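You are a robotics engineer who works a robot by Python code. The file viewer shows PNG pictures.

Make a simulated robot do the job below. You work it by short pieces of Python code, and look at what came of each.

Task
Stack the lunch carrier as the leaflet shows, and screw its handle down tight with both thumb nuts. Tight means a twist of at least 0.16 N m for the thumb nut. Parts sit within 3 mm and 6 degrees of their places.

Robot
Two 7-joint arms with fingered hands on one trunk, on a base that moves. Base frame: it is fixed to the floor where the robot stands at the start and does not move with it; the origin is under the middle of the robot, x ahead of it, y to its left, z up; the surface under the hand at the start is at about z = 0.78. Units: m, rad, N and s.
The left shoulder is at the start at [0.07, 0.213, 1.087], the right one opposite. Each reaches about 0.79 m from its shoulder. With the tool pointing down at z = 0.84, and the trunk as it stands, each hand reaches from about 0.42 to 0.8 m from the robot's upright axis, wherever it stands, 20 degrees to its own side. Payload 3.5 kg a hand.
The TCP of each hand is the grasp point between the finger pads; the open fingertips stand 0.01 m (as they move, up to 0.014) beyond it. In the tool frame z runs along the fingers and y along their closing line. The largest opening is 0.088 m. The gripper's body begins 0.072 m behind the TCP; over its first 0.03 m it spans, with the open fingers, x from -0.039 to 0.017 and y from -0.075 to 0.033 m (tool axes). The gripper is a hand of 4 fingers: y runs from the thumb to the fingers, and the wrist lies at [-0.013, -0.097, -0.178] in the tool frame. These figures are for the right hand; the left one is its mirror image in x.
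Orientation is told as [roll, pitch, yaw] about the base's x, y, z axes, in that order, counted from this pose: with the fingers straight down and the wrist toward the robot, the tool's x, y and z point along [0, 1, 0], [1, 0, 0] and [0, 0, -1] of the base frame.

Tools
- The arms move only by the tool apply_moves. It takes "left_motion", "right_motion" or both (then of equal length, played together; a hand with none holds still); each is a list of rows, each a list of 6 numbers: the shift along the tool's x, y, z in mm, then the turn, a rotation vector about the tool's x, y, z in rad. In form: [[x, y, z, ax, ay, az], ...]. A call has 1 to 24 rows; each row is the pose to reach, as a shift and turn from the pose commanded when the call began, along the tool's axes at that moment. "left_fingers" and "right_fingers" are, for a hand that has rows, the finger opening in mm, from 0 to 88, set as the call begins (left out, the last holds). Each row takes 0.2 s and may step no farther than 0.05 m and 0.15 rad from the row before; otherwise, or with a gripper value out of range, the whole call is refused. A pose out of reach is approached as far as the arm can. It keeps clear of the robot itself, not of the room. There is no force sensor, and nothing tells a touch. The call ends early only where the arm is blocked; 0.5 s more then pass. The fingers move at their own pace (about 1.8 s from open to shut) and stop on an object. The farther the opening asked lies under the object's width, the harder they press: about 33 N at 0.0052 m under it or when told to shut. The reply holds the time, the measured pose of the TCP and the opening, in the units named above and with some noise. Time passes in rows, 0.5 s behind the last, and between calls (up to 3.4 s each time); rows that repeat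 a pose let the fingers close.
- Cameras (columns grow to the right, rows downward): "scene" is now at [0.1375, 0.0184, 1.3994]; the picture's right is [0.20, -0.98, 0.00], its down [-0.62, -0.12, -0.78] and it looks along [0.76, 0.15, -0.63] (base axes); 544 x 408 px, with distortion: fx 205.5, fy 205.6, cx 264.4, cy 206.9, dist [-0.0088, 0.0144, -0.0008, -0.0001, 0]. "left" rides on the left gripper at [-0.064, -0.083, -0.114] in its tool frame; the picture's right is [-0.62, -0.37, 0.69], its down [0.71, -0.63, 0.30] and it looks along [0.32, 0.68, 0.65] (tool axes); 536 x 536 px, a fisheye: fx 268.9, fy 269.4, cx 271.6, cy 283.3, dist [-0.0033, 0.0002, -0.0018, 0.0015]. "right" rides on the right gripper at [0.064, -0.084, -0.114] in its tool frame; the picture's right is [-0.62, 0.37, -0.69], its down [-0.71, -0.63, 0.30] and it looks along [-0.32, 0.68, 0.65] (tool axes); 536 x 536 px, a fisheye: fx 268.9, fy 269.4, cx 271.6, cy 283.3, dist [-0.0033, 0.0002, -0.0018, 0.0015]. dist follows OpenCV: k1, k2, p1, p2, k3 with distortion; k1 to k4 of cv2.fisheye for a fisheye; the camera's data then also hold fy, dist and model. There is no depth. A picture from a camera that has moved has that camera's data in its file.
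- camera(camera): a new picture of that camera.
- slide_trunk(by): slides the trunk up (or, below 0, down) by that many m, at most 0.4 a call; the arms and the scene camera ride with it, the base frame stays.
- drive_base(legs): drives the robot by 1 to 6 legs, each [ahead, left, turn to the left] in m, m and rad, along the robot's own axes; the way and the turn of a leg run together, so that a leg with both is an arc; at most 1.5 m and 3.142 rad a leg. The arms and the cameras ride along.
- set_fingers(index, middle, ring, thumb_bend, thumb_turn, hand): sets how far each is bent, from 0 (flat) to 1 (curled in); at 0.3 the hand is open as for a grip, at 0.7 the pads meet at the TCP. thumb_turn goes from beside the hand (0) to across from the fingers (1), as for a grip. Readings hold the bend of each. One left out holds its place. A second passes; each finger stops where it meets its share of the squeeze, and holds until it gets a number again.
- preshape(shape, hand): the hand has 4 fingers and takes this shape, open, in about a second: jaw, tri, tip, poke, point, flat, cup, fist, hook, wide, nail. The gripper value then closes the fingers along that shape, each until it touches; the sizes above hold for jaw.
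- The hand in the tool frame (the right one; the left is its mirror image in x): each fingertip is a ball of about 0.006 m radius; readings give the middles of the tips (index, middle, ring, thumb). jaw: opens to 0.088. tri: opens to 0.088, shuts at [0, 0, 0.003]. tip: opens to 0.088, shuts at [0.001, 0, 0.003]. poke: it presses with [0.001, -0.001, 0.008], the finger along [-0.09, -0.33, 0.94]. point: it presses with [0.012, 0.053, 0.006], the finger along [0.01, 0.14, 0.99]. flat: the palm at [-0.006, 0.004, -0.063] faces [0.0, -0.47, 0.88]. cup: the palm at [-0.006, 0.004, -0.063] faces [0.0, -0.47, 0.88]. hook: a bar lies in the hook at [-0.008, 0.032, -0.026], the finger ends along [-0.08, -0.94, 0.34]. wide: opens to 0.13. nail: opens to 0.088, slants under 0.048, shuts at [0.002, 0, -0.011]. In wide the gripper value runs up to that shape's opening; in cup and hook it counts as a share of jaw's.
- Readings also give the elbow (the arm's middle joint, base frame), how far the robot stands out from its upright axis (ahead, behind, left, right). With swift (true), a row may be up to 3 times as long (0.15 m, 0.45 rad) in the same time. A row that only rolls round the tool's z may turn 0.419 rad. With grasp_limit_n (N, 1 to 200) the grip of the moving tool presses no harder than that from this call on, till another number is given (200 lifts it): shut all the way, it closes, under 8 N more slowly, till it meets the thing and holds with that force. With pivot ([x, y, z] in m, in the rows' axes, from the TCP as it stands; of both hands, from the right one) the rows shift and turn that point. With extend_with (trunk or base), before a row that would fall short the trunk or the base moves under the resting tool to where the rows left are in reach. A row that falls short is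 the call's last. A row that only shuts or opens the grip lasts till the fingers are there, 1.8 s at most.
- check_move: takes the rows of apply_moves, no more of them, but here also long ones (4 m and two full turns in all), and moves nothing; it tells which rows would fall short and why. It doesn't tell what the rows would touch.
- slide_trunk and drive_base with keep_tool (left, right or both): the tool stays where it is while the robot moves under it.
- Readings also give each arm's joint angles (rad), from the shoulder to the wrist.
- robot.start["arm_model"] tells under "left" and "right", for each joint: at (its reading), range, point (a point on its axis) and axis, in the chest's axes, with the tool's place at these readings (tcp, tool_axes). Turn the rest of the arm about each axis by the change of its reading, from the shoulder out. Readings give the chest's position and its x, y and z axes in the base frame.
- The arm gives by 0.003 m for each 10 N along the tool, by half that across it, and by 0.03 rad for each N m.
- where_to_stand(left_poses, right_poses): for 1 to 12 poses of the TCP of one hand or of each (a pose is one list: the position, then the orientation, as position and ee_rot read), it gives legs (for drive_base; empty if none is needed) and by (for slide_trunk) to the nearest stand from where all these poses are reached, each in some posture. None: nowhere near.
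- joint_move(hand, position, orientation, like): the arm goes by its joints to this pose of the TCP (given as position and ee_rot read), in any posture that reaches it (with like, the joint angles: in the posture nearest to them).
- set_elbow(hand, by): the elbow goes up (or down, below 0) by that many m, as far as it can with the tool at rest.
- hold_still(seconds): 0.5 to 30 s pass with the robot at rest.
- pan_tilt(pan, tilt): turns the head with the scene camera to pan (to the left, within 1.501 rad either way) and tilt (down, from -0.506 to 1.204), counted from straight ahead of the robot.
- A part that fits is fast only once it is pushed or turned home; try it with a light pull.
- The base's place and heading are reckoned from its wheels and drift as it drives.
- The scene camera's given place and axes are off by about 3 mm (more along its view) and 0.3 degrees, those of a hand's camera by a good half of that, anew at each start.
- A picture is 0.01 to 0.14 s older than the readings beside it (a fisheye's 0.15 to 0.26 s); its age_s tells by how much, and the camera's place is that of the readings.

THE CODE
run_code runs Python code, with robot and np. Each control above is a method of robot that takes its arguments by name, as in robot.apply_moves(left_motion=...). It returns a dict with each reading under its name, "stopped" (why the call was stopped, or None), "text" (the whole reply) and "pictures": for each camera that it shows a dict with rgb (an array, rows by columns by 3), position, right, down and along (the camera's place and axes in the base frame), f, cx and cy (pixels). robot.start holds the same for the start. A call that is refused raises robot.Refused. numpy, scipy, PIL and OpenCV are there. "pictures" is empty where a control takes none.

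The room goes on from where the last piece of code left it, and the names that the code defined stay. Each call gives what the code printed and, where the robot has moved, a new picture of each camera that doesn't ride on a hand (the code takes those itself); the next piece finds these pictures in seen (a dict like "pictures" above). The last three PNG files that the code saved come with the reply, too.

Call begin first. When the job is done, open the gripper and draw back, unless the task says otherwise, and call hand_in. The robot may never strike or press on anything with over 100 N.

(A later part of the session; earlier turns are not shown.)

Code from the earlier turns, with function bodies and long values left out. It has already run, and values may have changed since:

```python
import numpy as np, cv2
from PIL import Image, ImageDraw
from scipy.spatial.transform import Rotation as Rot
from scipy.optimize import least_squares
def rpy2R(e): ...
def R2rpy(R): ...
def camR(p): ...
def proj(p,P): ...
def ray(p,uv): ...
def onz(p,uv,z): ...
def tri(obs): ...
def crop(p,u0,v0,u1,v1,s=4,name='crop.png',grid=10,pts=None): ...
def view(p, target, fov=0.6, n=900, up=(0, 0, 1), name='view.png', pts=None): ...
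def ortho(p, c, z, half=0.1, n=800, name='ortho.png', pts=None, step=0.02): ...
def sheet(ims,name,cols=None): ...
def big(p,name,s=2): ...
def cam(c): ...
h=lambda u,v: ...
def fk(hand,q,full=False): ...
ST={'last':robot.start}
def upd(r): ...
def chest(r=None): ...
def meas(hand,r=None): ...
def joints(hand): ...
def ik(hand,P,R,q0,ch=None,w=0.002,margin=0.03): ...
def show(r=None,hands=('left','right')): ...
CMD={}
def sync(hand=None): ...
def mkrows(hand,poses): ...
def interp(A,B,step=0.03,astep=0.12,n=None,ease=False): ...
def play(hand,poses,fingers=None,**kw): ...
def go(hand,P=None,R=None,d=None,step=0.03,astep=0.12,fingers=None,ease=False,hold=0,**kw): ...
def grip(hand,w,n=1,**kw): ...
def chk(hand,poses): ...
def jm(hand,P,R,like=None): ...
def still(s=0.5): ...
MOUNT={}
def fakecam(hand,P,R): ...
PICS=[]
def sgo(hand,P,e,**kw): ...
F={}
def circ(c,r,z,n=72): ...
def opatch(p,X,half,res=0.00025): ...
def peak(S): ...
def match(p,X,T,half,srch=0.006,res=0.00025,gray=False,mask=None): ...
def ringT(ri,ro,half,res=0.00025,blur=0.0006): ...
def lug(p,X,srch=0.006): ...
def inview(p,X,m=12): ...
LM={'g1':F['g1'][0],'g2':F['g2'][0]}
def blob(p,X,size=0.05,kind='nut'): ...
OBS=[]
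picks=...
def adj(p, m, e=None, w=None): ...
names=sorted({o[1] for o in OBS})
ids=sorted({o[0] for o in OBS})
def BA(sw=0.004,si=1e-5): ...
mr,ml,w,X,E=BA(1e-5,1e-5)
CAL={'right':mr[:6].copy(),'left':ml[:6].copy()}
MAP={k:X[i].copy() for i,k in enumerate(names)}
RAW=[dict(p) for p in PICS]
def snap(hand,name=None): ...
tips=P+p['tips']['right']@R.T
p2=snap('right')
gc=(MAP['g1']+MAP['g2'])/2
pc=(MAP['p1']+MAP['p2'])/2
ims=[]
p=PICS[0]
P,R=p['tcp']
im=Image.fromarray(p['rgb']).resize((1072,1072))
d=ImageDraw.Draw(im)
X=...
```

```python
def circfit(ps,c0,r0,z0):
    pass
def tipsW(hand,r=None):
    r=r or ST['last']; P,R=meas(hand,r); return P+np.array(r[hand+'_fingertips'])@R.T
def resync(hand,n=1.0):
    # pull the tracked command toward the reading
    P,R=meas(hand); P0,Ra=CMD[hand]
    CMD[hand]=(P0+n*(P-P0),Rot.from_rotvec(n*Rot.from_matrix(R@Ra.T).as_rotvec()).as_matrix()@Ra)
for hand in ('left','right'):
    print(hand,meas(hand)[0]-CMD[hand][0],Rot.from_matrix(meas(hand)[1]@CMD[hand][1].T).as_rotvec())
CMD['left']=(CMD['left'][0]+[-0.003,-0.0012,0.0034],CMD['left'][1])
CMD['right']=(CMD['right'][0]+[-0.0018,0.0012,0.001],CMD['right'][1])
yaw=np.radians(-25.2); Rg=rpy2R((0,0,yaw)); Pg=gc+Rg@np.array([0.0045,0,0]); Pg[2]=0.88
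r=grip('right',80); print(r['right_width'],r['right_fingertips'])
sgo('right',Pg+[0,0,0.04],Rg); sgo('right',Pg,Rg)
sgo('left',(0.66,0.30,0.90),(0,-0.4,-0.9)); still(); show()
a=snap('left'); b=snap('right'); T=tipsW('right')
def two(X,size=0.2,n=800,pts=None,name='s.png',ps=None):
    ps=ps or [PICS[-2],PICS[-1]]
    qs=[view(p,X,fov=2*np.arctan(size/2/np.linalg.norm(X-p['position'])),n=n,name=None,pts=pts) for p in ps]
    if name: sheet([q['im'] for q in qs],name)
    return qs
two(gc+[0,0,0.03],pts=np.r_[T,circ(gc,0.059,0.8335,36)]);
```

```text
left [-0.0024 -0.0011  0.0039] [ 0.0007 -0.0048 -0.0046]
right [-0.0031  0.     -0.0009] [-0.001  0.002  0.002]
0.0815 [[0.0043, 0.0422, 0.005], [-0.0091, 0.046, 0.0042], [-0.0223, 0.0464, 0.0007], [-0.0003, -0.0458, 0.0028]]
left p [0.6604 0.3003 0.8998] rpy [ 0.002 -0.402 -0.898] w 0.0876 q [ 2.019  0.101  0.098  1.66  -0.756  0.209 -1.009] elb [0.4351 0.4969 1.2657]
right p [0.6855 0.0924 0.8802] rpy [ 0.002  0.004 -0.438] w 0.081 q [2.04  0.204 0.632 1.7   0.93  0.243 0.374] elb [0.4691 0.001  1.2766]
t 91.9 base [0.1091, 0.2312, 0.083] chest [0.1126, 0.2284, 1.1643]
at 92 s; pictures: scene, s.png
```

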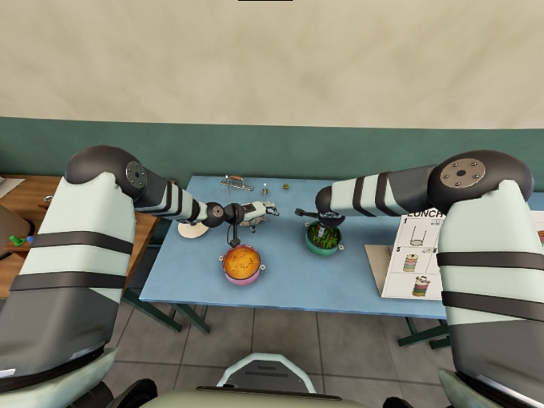

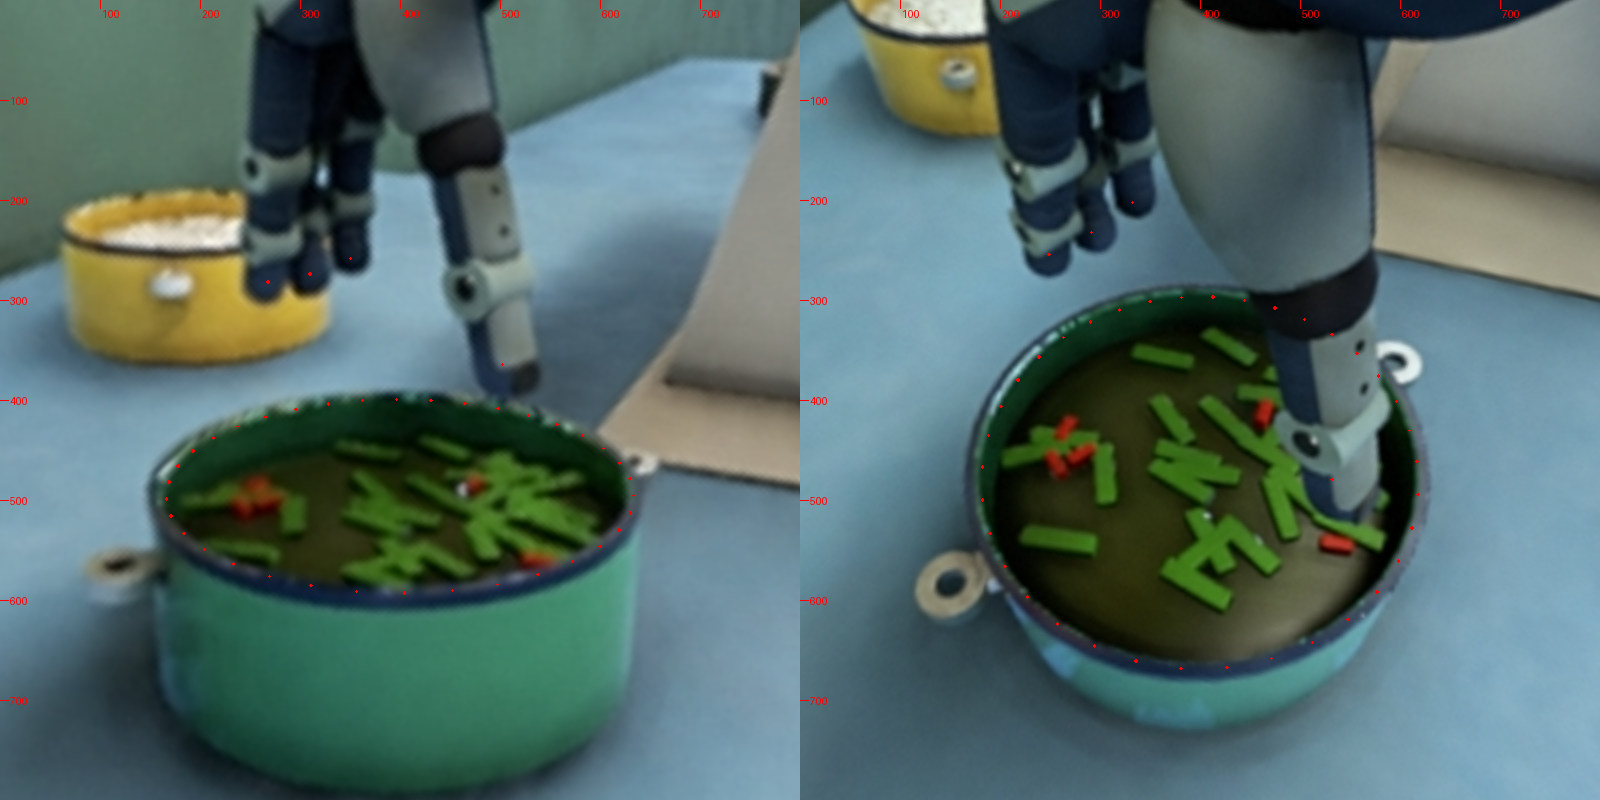

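```python
for w in [80,86,92,98,104,110,116,122,80]:
    r=grip('right',w,3); print(w,r['right_width'],r['right_fingertips'],r['right_bend'])
```

```text
80 0.081 [[0.0046, 0.046, 0.0031], [-0.0084, 0.0457, 0.0028], [-0.0223, 0.0464, 0.0007], [-0.0002, -0.0455, 0.0022]] [0.33, 0.34, 0.34, 0.33, 0.98]
86 0.0822 [[0.0052, 0.0488, 0.0037], [-0.0098, 0.0485, 0.0045], [-0.0234, 0.0492, 0.0001], [-0.0002, -0.0497, 0.0009]] [0.31, 0.31, 0.31, 0.34, 0.97]
92 0.0896 [[0.0052, 0.0516, 0.0007], [-0.0087, 0.0522, 0.0029], [-0.0228, 0.0522, -0.0016], [-0.0001, -0.0523, 0.0002]] [0.28, 0.29, 0.29, 0.34, 0.97]
98 0.0956 [[0.0052, 0.0516, 0.0007], [-0.0097, 0.0552, 0.0009], [-0.0224, 0.0547, -0.003], [-0.0002, -0.0552, -0.0012]] [0.28, 0.27, 0.26, 0.13, 0.97]
104 0.0993 [[0.0048, 0.0541, 0.0001], [-0.0092, 0.0575, -0.0003], [-0.0235, 0.0595, -0.0045], [0.0002, -0.0577, -0.0031]] [0.25, 0.25, 0.23, 0.02, 0.99]
110 0.1087 [[0.005, 0.0595, -0.0034], [-0.0091, 0.0609, -0.0032], [-0.0228, 0.0623, -0.0053], [0.0008, -0.061, -0.0037]] [0.23, 0.23, 0.21, 0.0, 1.0]
116 0.1146 [[0.005, 0.0634, -0.0064], [-0.0088, 0.0636, -0.0053], [-0.0241, 0.0642, -0.008], [0.0001, -0.0637, -0.0071]] [0.2, 0.2, 0.18, 0.0, 1.0]
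122 0.1237 [[0.005, 0.0665, -0.0091], [-0.0093, 0.067, -0.0078], [-0.0242, 0.0668, -0.0109], [-0.0007, -0.0674, -0.01]] [0.17, 0.18, 0.16, 0.0, 1.0]
80 0.0807 [[0.0054, 0.0428, 0.0037], [-0.0094, 0.0463, 0.0027], [-0.0225, 0.046, -0.0003], [0.0006, -0.0469, 0.0018]] [0.34, 0.33, 0.34, 0.33, 0.97]
at 103 s; pictures: scene
```

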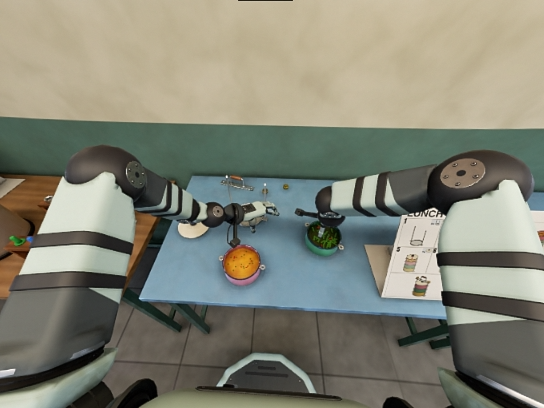

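```python
Pg[2]=0.8295
go('right',Pg+[0,0,0.012],ease=True); go('right',Pg,step=0.004); show(hands=['right'])
for w in [90,96,102]:
    r=grip('right',w,3); print(w,r['right_width'],r['right_fingertips'],r['right_bend'],r['right_position'])
a=snap('left'); b=snap('right'); T=tipsW('right')
two(gc+[0,0,0.01],size=0.18,pts=np.r_[T,circ(gc,0.059,0.8335,36)]);
```

```text
right p [0.6851 0.0927 0.8318] rpy [ 0.003 -0.003 -0.438] w 0.0807 q [1.913 0.171 0.59  1.628 0.873 0.318 0.382] elb [0.4826 0.0144 1.2396]
t 104.9 base [0.1091, 0.2312, 0.083] chest [0.112, 0.2286, 1.1644]
90 0.0904 [[0.0044, 0.0496, 0.0022], [-0.0083, 0.0521, 0.003], [-0.0231, 0.0504, 0.0006], [-0.0002, -0.0506, 0.0014]] [0.31, 0.29, 0.3, 0.29, 0.97] [0.6861, 0.0927, 0.8305]
96 0.0991 [[0.0053, 0.0514, 0.0011], [-0.0088, 0.0527, 0.0004], [-0.0228, 0.0533, -0.0002], [-0.0011, -0.0496, 0.0003]] [0.3, 0.28, 0.28, 0.17, 1.0] [0.6856, 0.0924, 0.8297]
102 0.0758 [[0.0041, 0.0436, 0.0032], [-0.0089, 0.0485, 0.0006], [-0.0228, 0.0574, -0.0032], [-0.0001, -0.0378, 0.0026]] [0.37, 0.31, 0.25, 0.36, 0.99] [0.684, 0.0939, 0.8323]
at 109 s; pictures: scene, s.png
```

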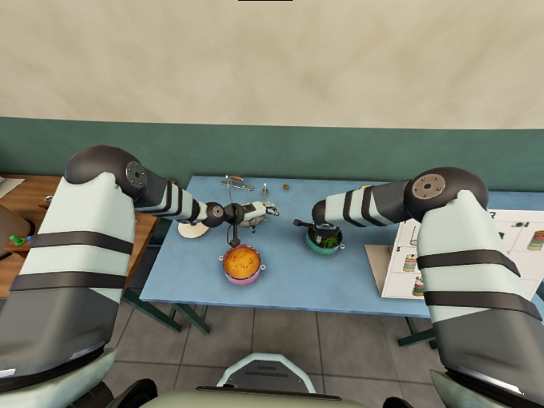

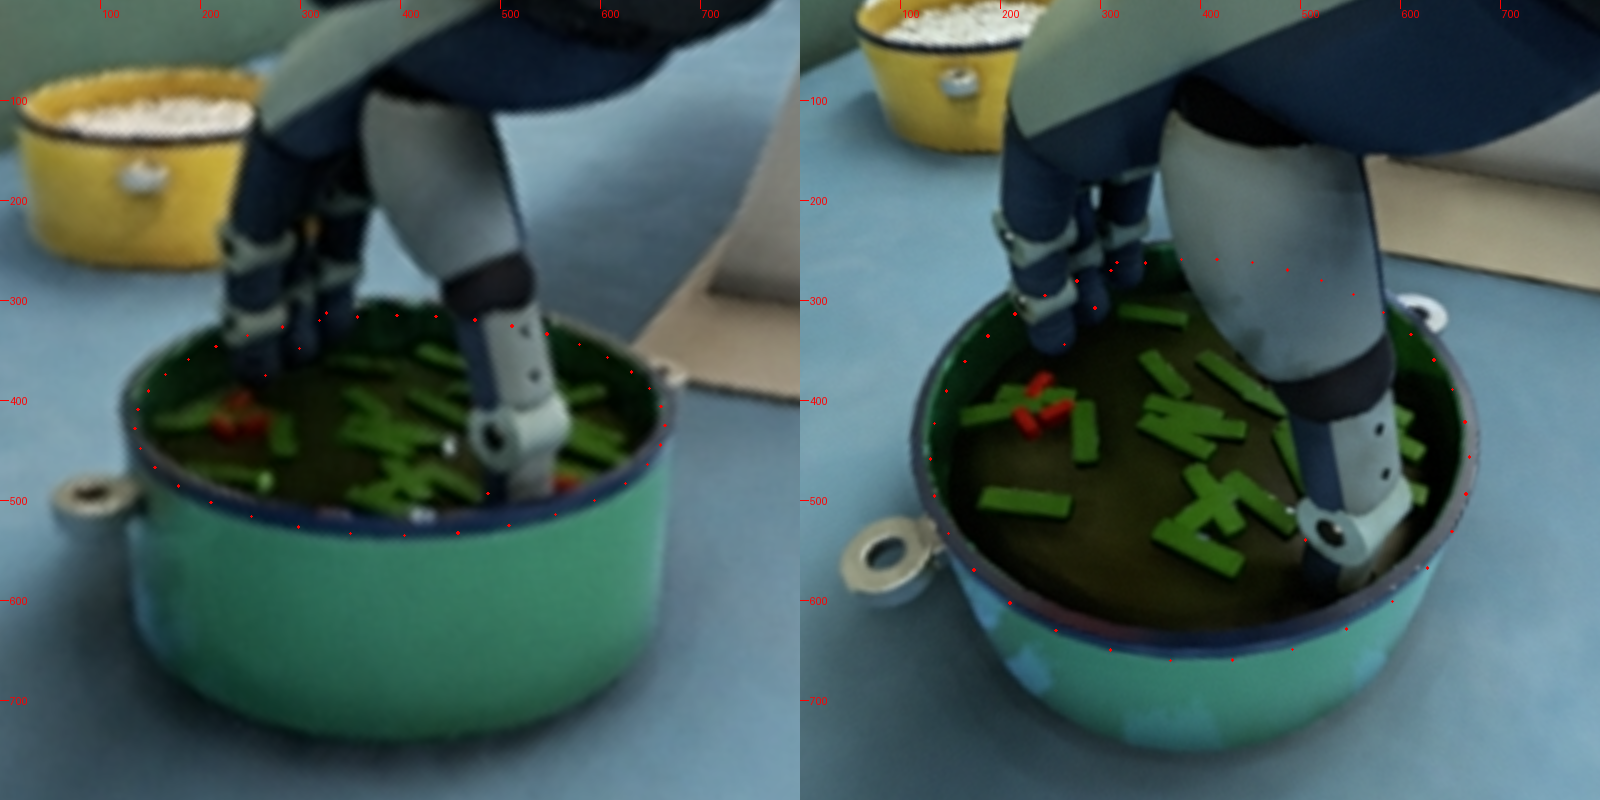

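```python
for i in range(3):
    r=still(); print(r['right_width'],r['right_fingertips'],r['right_bend'],r['right_position'])
r=grip('right',78,3); print(r['right_width'],r['right_fingertips'],r['right_bend'],r['right_position'])
go('right',d=[0,0,0.05],step=0.008); still()
a=snap('left'); b=snap('right'); T=tipsW('right')
for p in (a,b):
    for k in ('g1','g2'): print(p['hand'],k,lug(p,MAP[k],0.012),MAP[k])
two(gc+[0,0,0.01],size=0.18,pts=np.r_[T,circ(gc,0.059,0.8335,36)]);
```

```text
0.1004 [[0.0058, 0.0521, 0.0002], [-0.0087, 0.0543, 0.0006], [-0.0231, 0.0543, -0.0033], [0.0, -0.047, 0.0002]] [0.3, 0.27, 0.26, 0.38, 0.98] [0.6851, 0.0937, 0.8294]
0.1057 [[0.0046, 0.0542, -0.0006], [-0.0079, 0.0551, 0.0005], [-0.0227, 0.0533, -0.0026], [-0.0001, -0.0491, 0.0011]] [0.28, 0.27, 0.27, 0.34, 1.0] [0.6863, 0.0923, 0.8295]
0.0917 [[0.005, 0.0545, -0.0004], [-0.0093, 0.0549, -0.0001], [-0.0227, 0.0533, -0.0026], [-0.001, -0.0493, 0.0016]] [0.28, 0.27, 0.27, 0.32, 0.99] [0.686, 0.0925, 0.8295]
0.0817 [[0.0051, 0.0452, 0.0039], [-0.0109, 0.0499, 0.0029], [-0.0231, 0.0449, 0.0003], [0.0002, -0.0454, 0.0015]] [0.33, 0.3, 0.34, 0.33, 0.98] [0.6855, 0.0936, 0.8314]
left g1 (array([0.7333, 0.1384, 0.8255]), np.float32(0.349717)) [0.7242 0.1479 0.8255]
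left g2 (array([0.6285, 0.0174, 0.8254]), -1) [0.6405 0.0292 0.8254]
right g1 (array([0.7223, 0.1467, 0.8255]), np.float32(0.87756765)) [0.7242 0.1479 0.8255]
right g2 (array([0.6436, 0.0252, 0.8254]), np.float32(0.644165)) [0.6405 0.0292 0.8254]
at 114 s; pictures: scene, s.png
```

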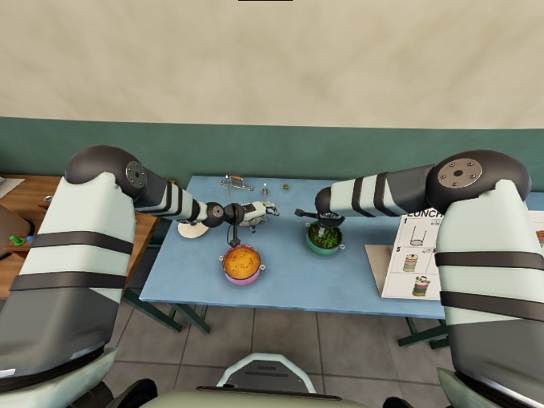

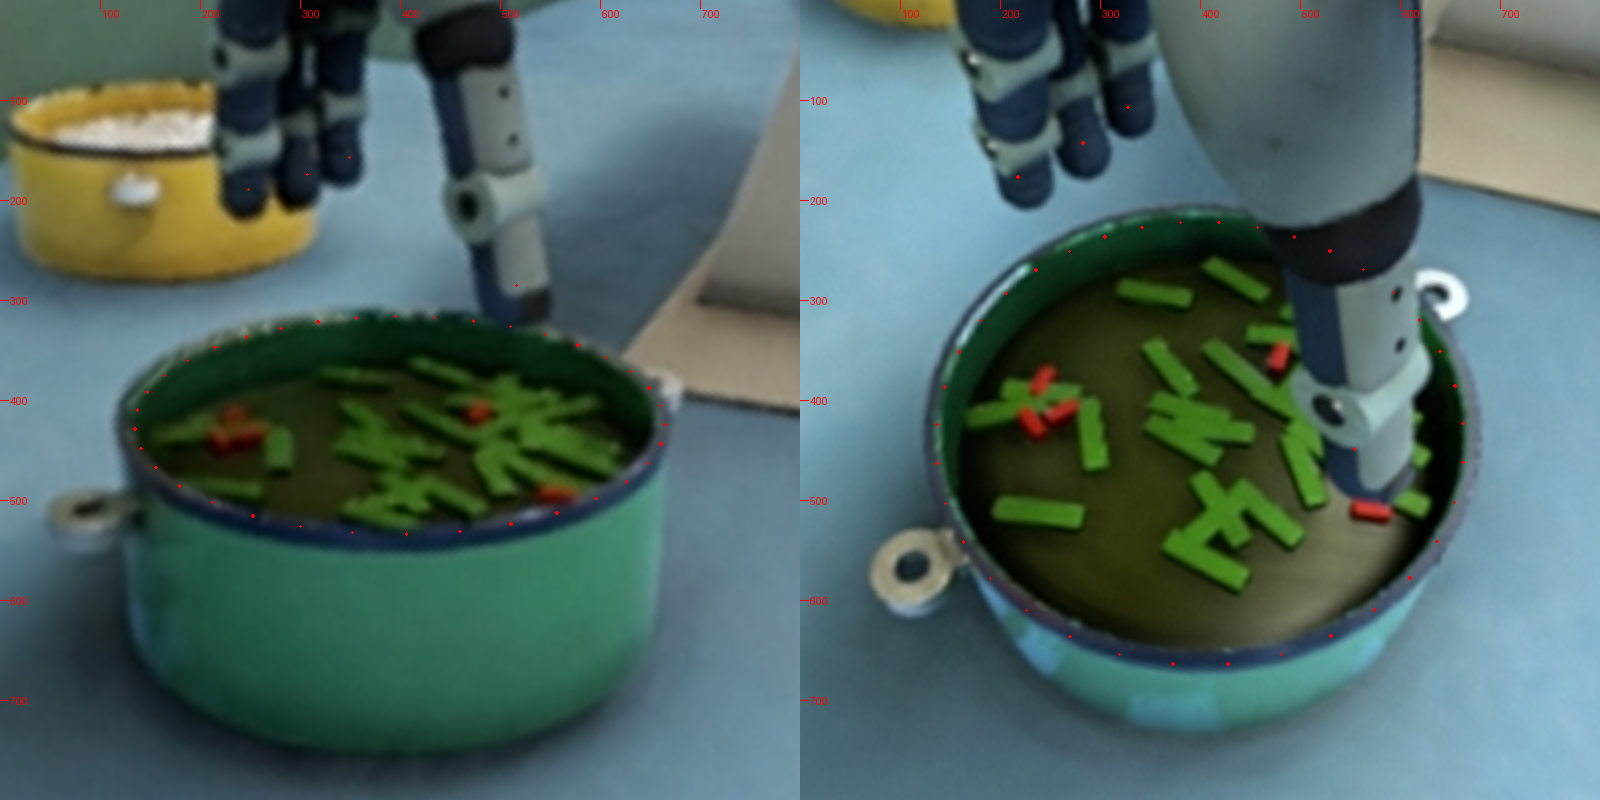

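```python
sh=[]
for k in ['ga','gb','ge']:
    Y,s=match(b,MAP[k],opatch(PICS[0],MAP[k],0.011),0.011,0.008); print(k,(Y-MAP[k])*1000,s); sh.append(Y-MAP[k])
gc2=gc+np.mean(sh,0)*[1,1,0]; print(gc2)
r=grip('right',130,4); print(r['right_width'],r['right_fingertips'])
Pg=gc2+Rg@np.array([0.0045,0,0]); Pg[2]=0.84
go('right',Pg,ease=True); still(); show(hands=['right'])
a=snap('left'); b=snap('right'); T=tipsW('right'); print(T, np.linalg.norm((T-gc2)[:,:2],axis=1))
two(gc2+[0,0,0.01],size=0.2,pts=np.r_[T,circ(gc2,0.059,0.8335,36)]);
```

```text
ga [-0.1709 -1.3832  0.    ] 0.93653387
gb [-0.5009 -3.1342  0.    ] 0.9199855
ge [ 2.0835 -2.2158  0.    ] 0.9310539
[0.6828 0.0863 0.8255]
0.1295 [[0.0044, 0.07, -0.0124], [-0.0099, 0.0714, -0.0105], [-0.0234, 0.0708, -0.0144], [0.0011, -0.0714, -0.0134]]
right p [0.6859 0.0901 0.8401] rpy [ 0.002  0.    -0.44 ] w 0.1295 q [1.939 0.173 0.585 1.642 0.873 0.302 0.384] elb [0.4812 0.0095 1.2475]
t 118.3 base [0.1091, 0.2312, 0.083] chest [0.1132, 0.2295, 1.1639]
[[0.7511 0.0642 0.8525]
 [0.7463 0.0507 0.8506]
 [0.74   0.0387 0.8545]
 [0.6218 0.1215 0.8535]] [0.0717 0.0727 0.0743 0.0705]
at 118 s; pictures: scene, s.png
```

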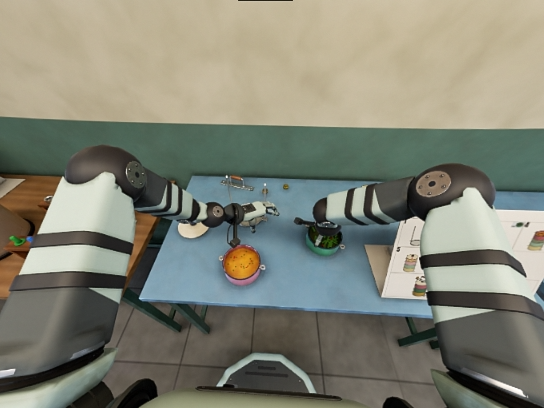

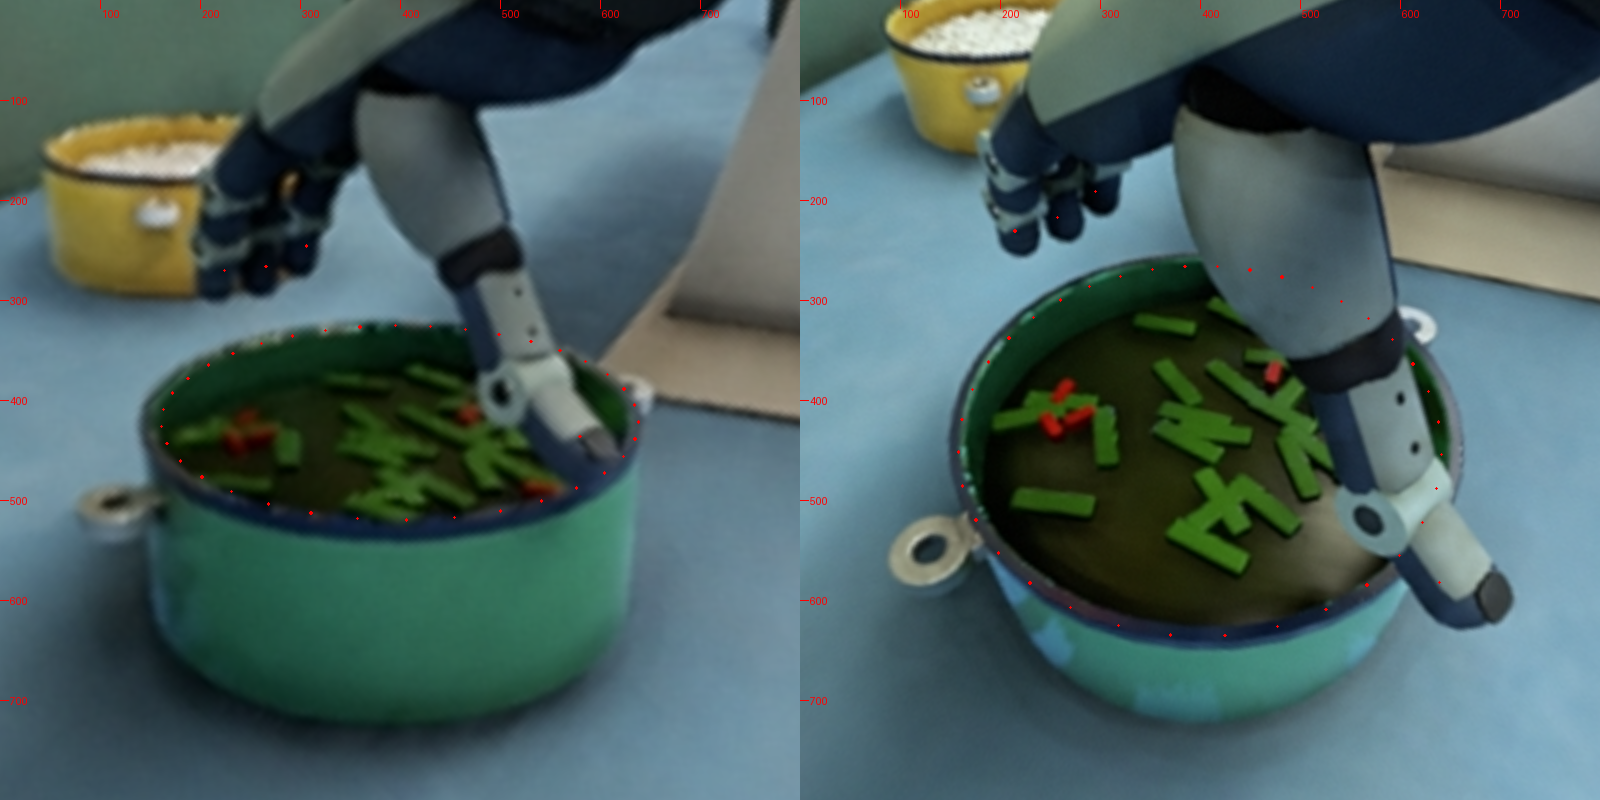

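```python
Pg[2]=0.8225
go('right',Pg,step=0.005,hold=1); show(hands=['right'])
r=grip('right',100,5,grasp_limit_n=25); print(r['right_width'],r['right_fingertips'],r['right_bend'],r['right_position'])
for i in range(2):
    r=still(); print(r['right_width'],r['right_fingertips'],r['right_bend'],r['right_position'])
a0=snap('left'); b0=snap('right'); T=tipsW('right')
q1=two(gc2+[0,0,0.0],size=0.18,n=700,pts=np.r_[T,circ(gc2,0.059,0.8335,36)],name=None)
go('right',d=[0,0,0.006],step=0.002); r=still(); print(r['right_width'],r['right_fingertips'],r['right_bend'],r['right_position'])
a=snap('left'); b=snap('right'); T=tipsW('right')
q2=two(gc2+[0,0,0.0],size=0.18,n=700,pts=np.r_[T,circ(gc2,0.059,0.8335,36)],name=None)
sheet([q['im'] for q in q1+q2],'s.png',2)
```

```text
right p [0.6869 0.0903 0.8241] rpy [ 0.002  0.    -0.44 ] w 0.1295 q [1.899 0.166 0.571 1.614 0.85  0.321 0.38 ] elb [0.484  0.0134 1.2369]
t 119.4 base [0.1091, 0.2312, 0.083] chest [0.1132, 0.2295, 1.1639]
0.12 [[0.0053, 0.0661, -0.0085], [-0.0089, 0.066, -0.006], [-0.0229, 0.0642, -0.0087], [0.0002, -0.0674, -0.009]] [0.18, 0.19, 0.19, 0.0, 1.0] [0.6866, 0.0895, 0.8245]
0.12 [[0.0053, 0.0661, -0.0085], [-0.0089, 0.066, -0.006], [-0.0229, 0.0642, -0.0087], [0.0002, -0.0674, -0.009]] [0.18, 0.19, 0.19, 0.0, 1.0] [0.6868, 0.0895, 0.8245]
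0.12 [[0.0053, 0.0661, -0.0085], [-0.0089, 0.066, -0.006], [-0.0229, 0.0642, -0.0087], [0.0002, -0.0674, -0.009]] [0.18, 0.19, 0.19, 0.0, 1.0] [0.6869, 0.0895, 0.8245]
0.1168 [[0.0051, 0.0634, -0.0059], [-0.0093, 0.0632, -0.0063], [-0.0231, 0.062, -0.0058], [-0.0002, -0.0652, -0.0082]] [0.2, 0.21, 0.21, 0.0, 1.0] [0.6861, 0.0883, 0.8314]
at 124 s; pictures: scene, s.png
```

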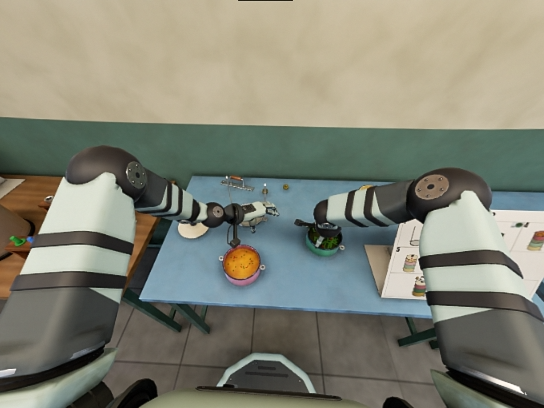

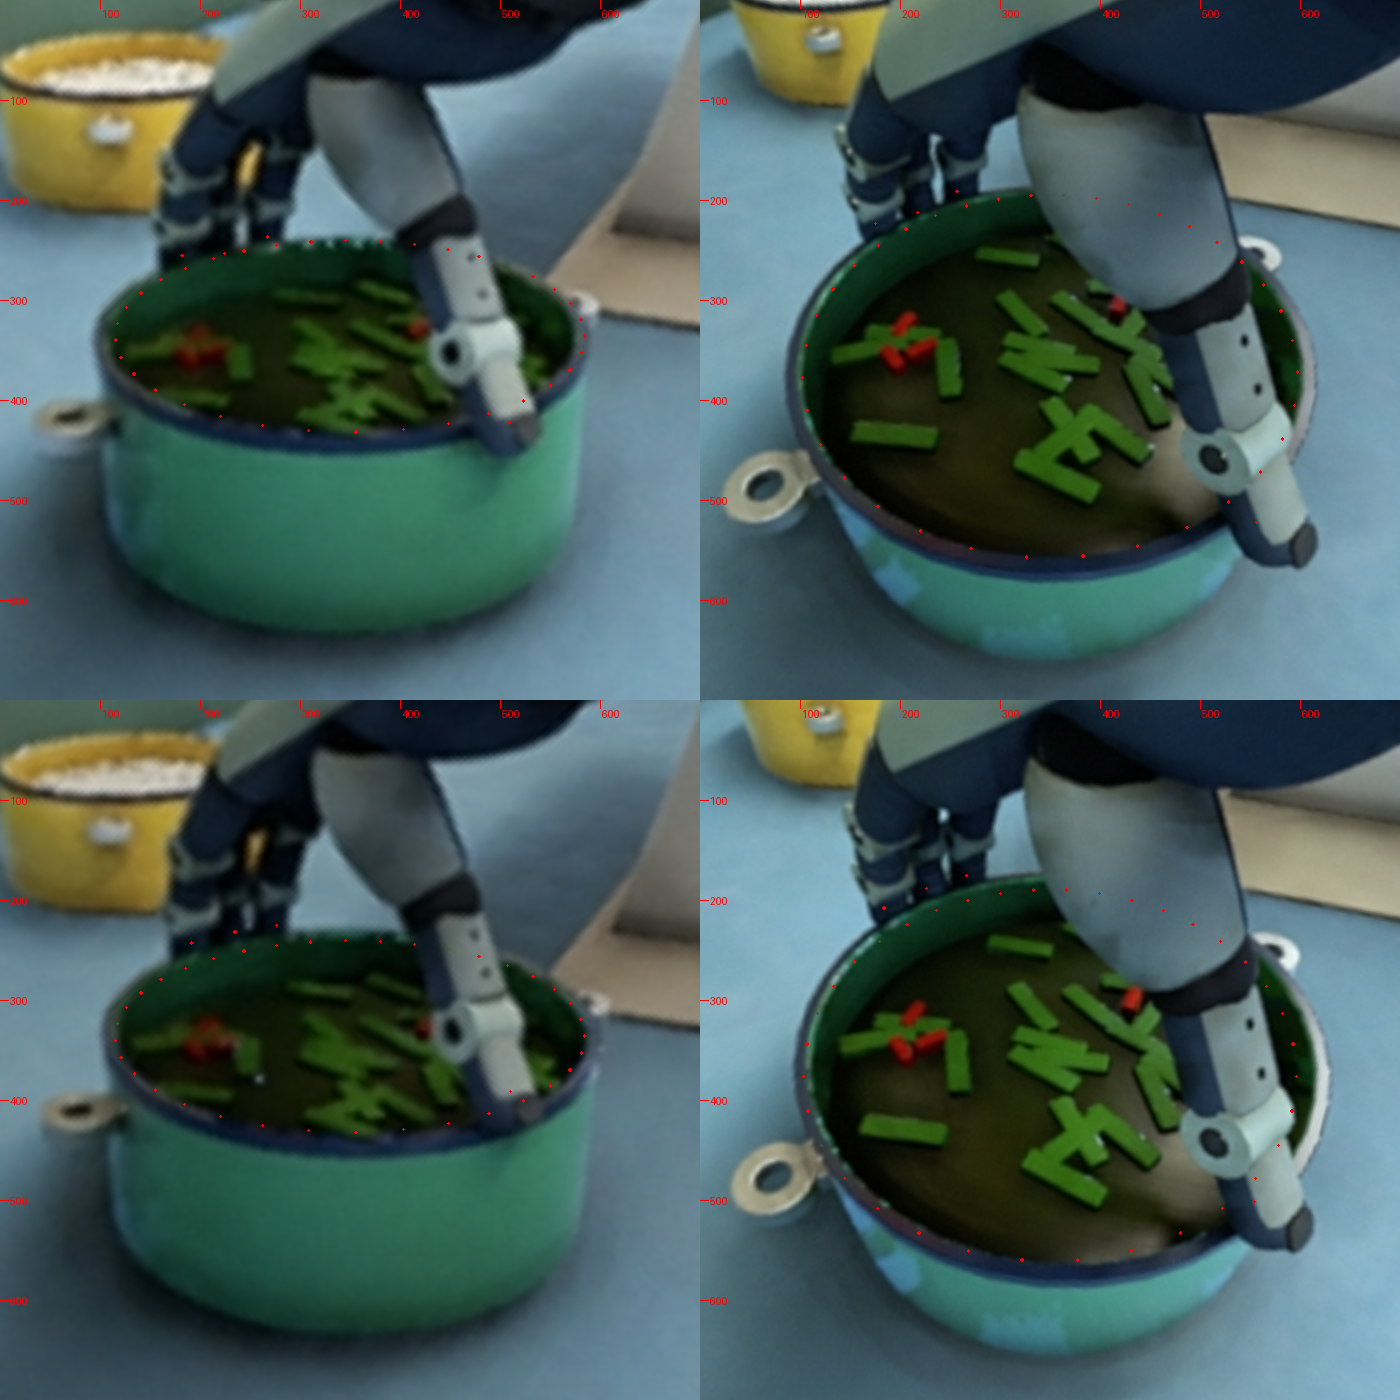

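```python
go('right',d=[0,0,-0.006],step=0.002)
r=grip('right',130,4,grasp_limit_n=200)
go('right',d=[0,0,0.07],step=0.01); still()
b=snap('right')
sh=[]
for k in ['ga','gb','ge']:
    Y,s=match(b,MAP[k],opatch(PICS[0],MAP[k],0.011),0.011,0.01); print(k,(Y-MAP[k])*1000,s); sh.append(Y-MAP[k])
# turn so that the left camera sees the hand in profile
sgo('right',(0.57,0.09,0.93),(0,0,0))
sgo('left',(0.66,0.30,0.90),(0,-0.55,-1.0)); still()
ims=[]
def prof(lbl):
    p=snap('left'); P,R=meas('right'); n=500; g=np.linspace(-0.1,0.1,n); gz=np.linspace(-0.13,0.03,400)
    Z,Y=np.meshgrid(gz,g,indexing='ij'); Xw=P+np.c_[np.full(Y.size,0.003),Y.ravel(),Z.ravel()]@R.T
    m=proj(p,Xw).reshape(400,n,2).astype(np.float32); im=Image.fromarray(cv2.remap(p['rgb'],m[...,0],m[...,1],cv2.INTER_CUBIC)); d=ImageDraw.Draw(im)
    for t in ST['last']['right_fingertips']:
        u=(t[1]+0.1)*2500; v=(t[2]+0.13)*2500; d.ellipse([u-1.5,v-1.5,u+1.5,v+1.5],fill=(255,0,0))
    d.text((5,5),lbl,fill=(255,0,0)); ims.append(im); print(lbl,ST['last']['right_width'],ST['last']['right_fingertips'],ST['last']['right_bend'])
grip('right',118,3); still(); prof('wide118')
for f,t in [(0.0,0.3),(0.05,0.2),(0.1,0.1),(0.15,0.0),(0.5,0.5)]:
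    upd(robot.set_fingers(index=f,middle=f,ring=f,thumb_bend=t,thumb_turn=1.0,hand='right')); still(); prof(f'f{f} t{t}')
sheet(ims,'s.png',3)
```

```text
note: err [0.0027 0.0012 0.0088] 0.016
ga [-10.  10.   0.] -1
gb [ 1.5178 -5.2932  0.    ] 0.23974733
ge [-10.   5.   0.] -1
wide118 0.1192 [[0.0047, 0.0647, -0.0065], [-0.0103, 0.0654, -0.0063], [-0.023, 0.0647, -0.009], [0.0003, -0.0656, -0.008]] [0.19, 0.2, 0.18, 0.0, 1.0]
f0.0 t0.3 0.1176 [[0.0086, 0.0815, -0.0204], [-0.0089, 0.0888, -0.0173], [-0.0273, 0.0821, -0.0197], [0.0002, -0.0494, 0.0007]] [0.0, 0.0, 0.0, 0.32, 1.0]
f0.05 t0.2 0.1195 [[0.0082, 0.0773, -0.0167], [-0.0086, 0.082, -0.0116], [-0.0274, 0.0782, -0.0152], [-0.0009, -0.0575, -0.0018]] [0.05, 0.05, 0.04, 0.25, 1.0]
f0.1 t0.1 0.1201 [[0.0084, 0.0712, -0.0109], [-0.0091, 0.0774, -0.0064], [-0.0259, 0.0733, -0.0129], [0.0008, -0.0635, -0.0038]] [0.09, 0.1, 0.1, 0.16, 0.99]
f0.15 t0.0 0.1176 [[0.0071, 0.0666, -0.0068], [-0.0089, 0.0726, -0.0024], [-0.0249, 0.0677, -0.0082], [0.0028, -0.066, -0.0064]] [0.14, 0.14, 0.15, 0.01, 1.0]
f0.5 t0.5 0.0418 [[0.0049, 0.0277, 0.0041], [-0.0093, 0.0285, 0.004], [-0.0224, 0.0284, -0.0003], [0.0, -0.0288, 0.0029]] [0.5, 0.5, 0.5, 0.52, 1.0]
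at 142 s; pictures: scene, s.png
```

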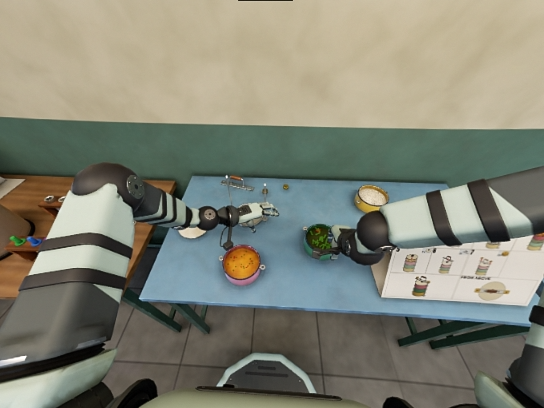

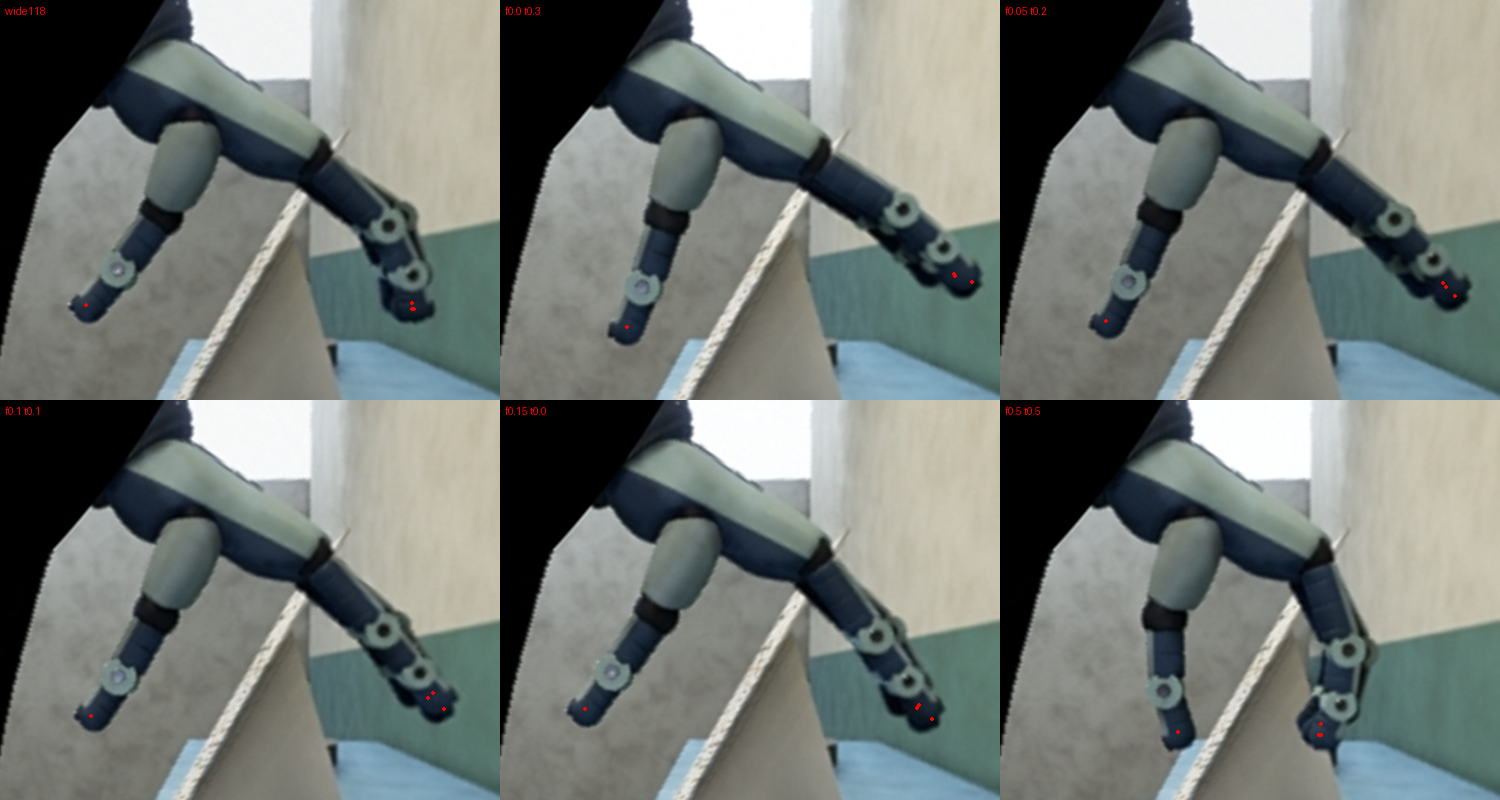

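```python
ims=[]
for f,t in [(0.3,0.7),(0.3,0.8),(0.3,0.9),(0.3,1.0),(0.45,0.9),(0.6,0.3),(0.7,0.3),(0.8,0.3),(0.9,0.3),(1.0,0.3),(0.8,0.5),(0.68,0.68)]:
    upd(robot.set_fingers(index=f,middle=f,ring=f,thumb_bend=t,thumb_turn=1.0,hand='right')); still(0.8); prof(f'f{f} t{t}')
sheet(ims,'s.png',3)
upd(robot.set_fingers(index=0.3,middle=0.3,ring=0.3,thumb_bend=0.3,thumb_turn=1.0,hand='right'));
```

```text
f0.3 t0.7 0.0402 [[0.0049, 0.0475, 0.0033], [-0.0102, 0.0494, 0.0024], [-0.0225, 0.0516, 0.0], [-0.0004, -0.0069, 0.0025]] [0.31, 0.3, 0.3, 0.73, 1.0]
f0.3 t0.8 0.0246 [[0.0049, 0.0475, 0.0033], [-0.0102, 0.0494, 0.0024], [-0.0225, 0.0516, 0.0], [0.0028, 0.0085, -0.0049]] [0.31, 0.3, 0.3, 0.82, 1.0]
f0.3 t0.9 0.0226 [[0.0049, 0.0475, 0.0033], [-0.0102, 0.0494, 0.0024], [-0.0225, 0.0516, 0.0], [0.0199, 0.0201, -0.0147]] [0.31, 0.3, 0.3, 1.0, 0.56]
f0.3 t1.0 0.0289 [[0.0049, 0.0475, 0.0033], [-0.0102, 0.0494, 0.0024], [-0.0225, 0.0516, 0.0], [0.0244, 0.0308, -0.0322]] [0.31, 0.3, 0.3, 1.0, 0.36]
f0.45 t0.9 0.0324 [[0.0045, 0.0456, 0.0034], [-0.01, 0.0342, 0.003], [-0.0234, 0.0338, -0.0006], [0.0375, 0.0228, -0.0236]] [0.33, 0.45, 0.45, 0.98, 0.33]
f0.6 t0.3 0.0528 [[0.0044, 0.0169, 0.0038], [-0.0104, 0.0185, 0.0031], [-0.0232, 0.0169, -0.0004], [-0.0002, -0.0496, 0.0011]] [0.59, 0.59, 0.6, 0.3, 0.97]
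f0.7 t0.3 0.0409 [[0.0055, 0.0061, 0.0042], [-0.0096, 0.0059, 0.0041], [-0.0238, 0.0073, 0.0003], [-0.0002, -0.0496, 0.0011]] [0.7, 0.7, 0.69, 0.35, 0.98]
f0.8 t0.3 0.027 [[0.0037, -0.0097, -0.0116], [-0.0078, -0.0082, -0.0142], [-0.0206, -0.0096, -0.0168], [-0.0002, -0.0496, 0.0011]] [0.8, 0.8, 0.8, 0.36, 0.98]
f0.9 t0.3 0.0351 [[0.004, -0.013, -0.0333], [-0.0079, -0.0117, -0.0332], [-0.0203, -0.0143, -0.0371], [-0.0002, -0.0496, 0.0011]] [0.9, 0.9, 0.9, 0.35, 1.0]
f1.0 t0.3 0.0527 [[0.0046, -0.0041, -0.0481], [-0.0082, -0.0063, -0.049], [-0.0214, -0.0076, -0.0535], [-0.0002, -0.0496, 0.0011]] [1.0, 1.0, 1.0, 0.35, 1.0]
f0.8 t0.5 0.0129 [[0.0039, -0.0125, -0.0198], [-0.0077, -0.0078, -0.014], [-0.0215, -0.0098, -0.0165], [0.0002, -0.0277, 0.0028]] [0.84, 0.8, 0.8, 0.42, 1.0]
f0.68 t0.68 0.0035 [[0.0052, 0.0089, 0.0039], [-0.0083, 0.0076, 0.003], [-0.0229, 0.0081, -0.0003], [0.0007, -0.0088, 0.0028]] [0.67, 0.68, 0.69, 0.69, 1.0]
at 167 s; pictures: scene, s.png
```

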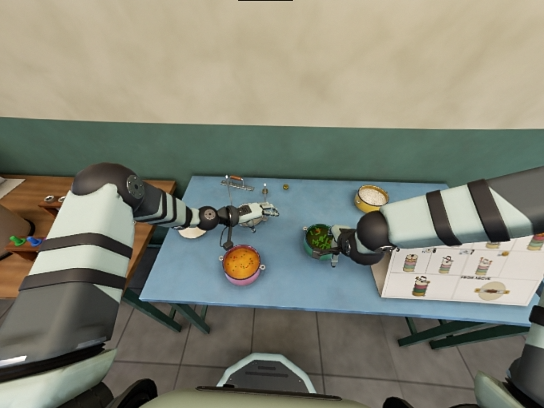

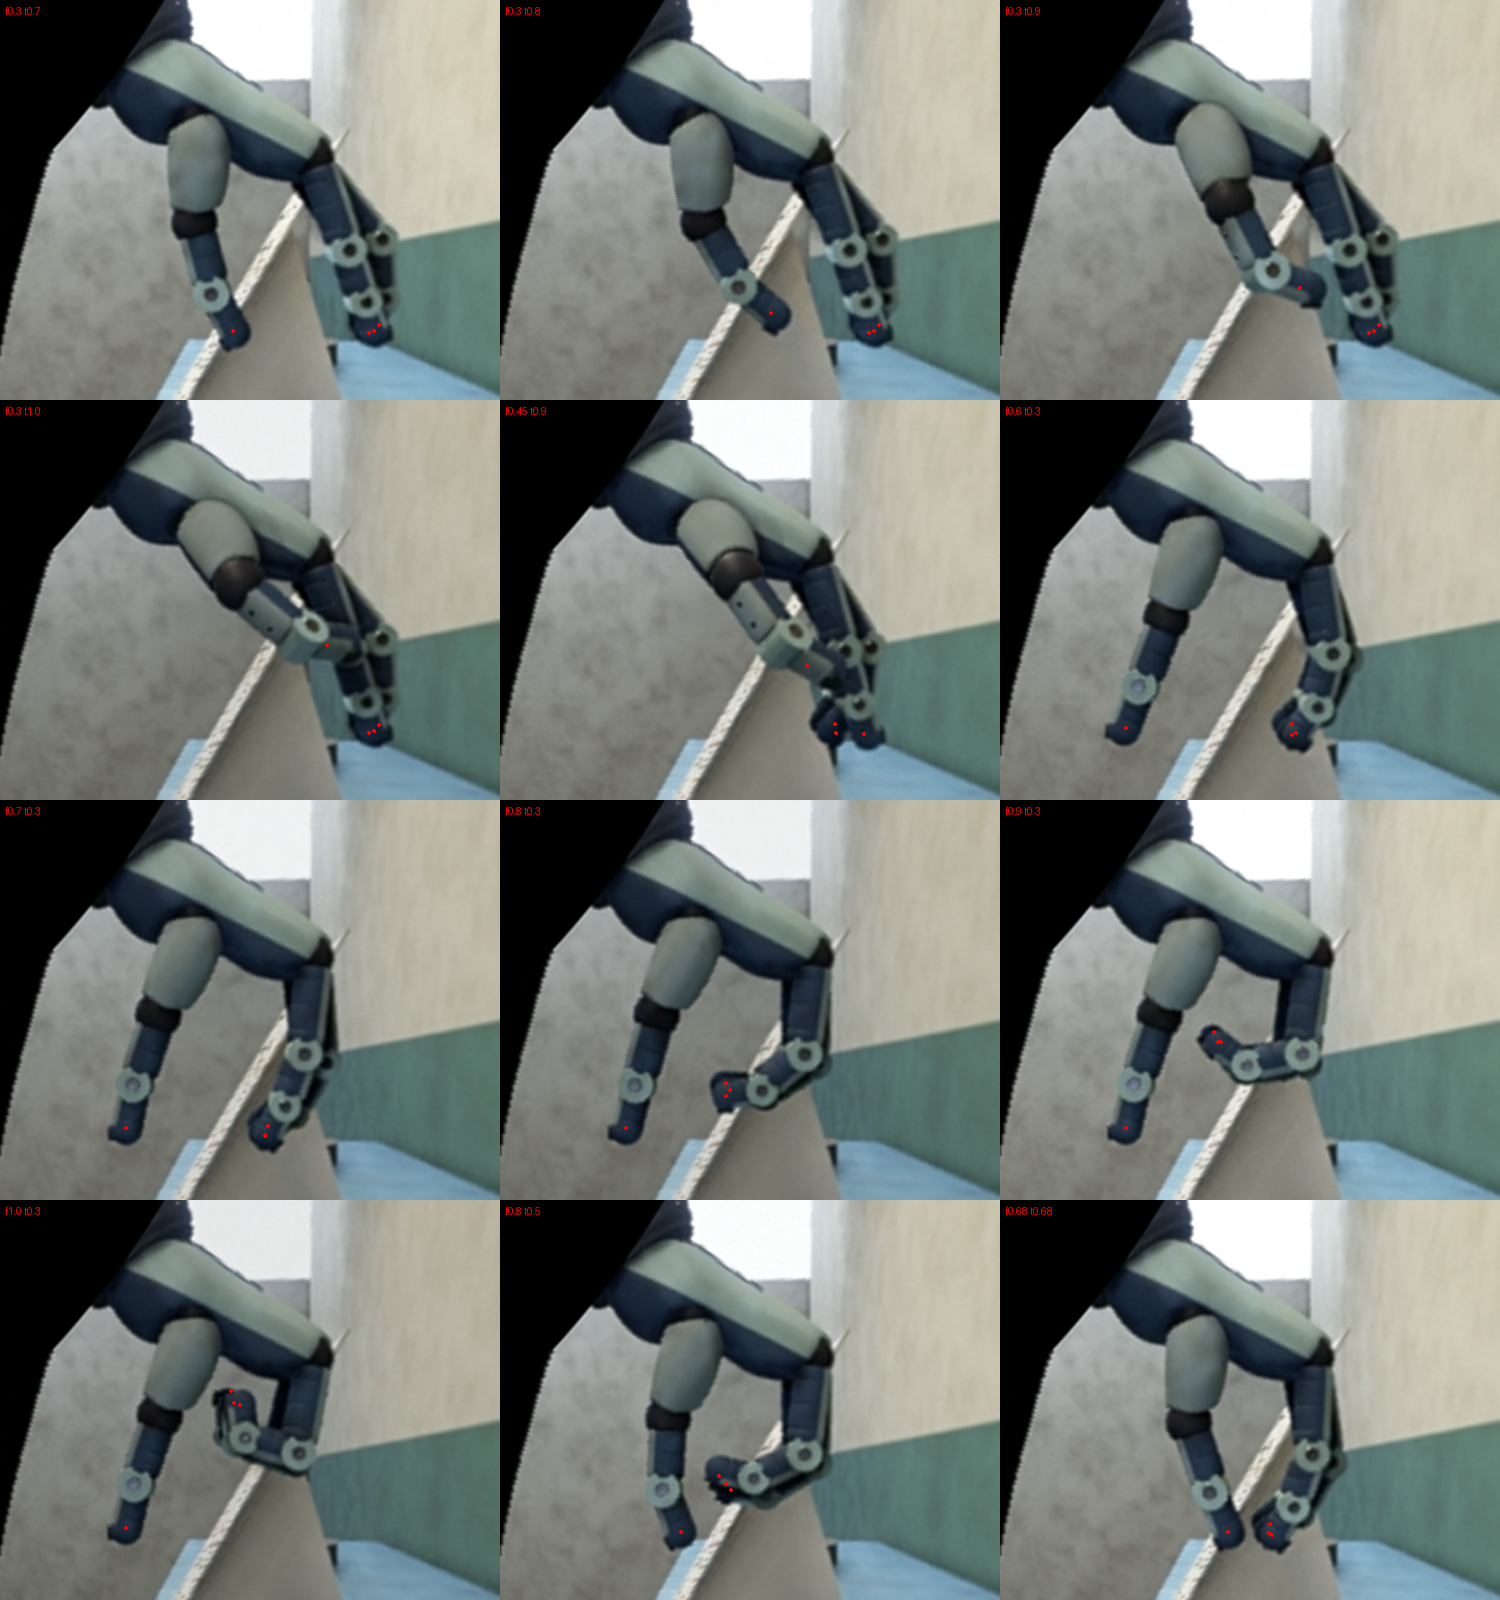

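```python
upd(robot.preshape(shape='jaw',hand='right'))
sgo('left',(0.64,0.32,0.93),(0,-0.4,-0.9))
sgo('right',(0.66,0.04,0.95),(0,0,-0.2)); still()
b=snap('right','r.png')
ortho(b,gc,0.8255,half=0.11,n=880,name='o.png')
for X in [MAP['g1'],MAP['g2']]: print(lug(b,X,0.025))
```

```text
(array([0.7066, 0.1537, 0.8255]), np.float32(0.7957883))
(array([0.6272, 0.0321, 0.8254]), np.float32(0.92875916))
at 172 s; pictures: scene, r.png, o.png
```

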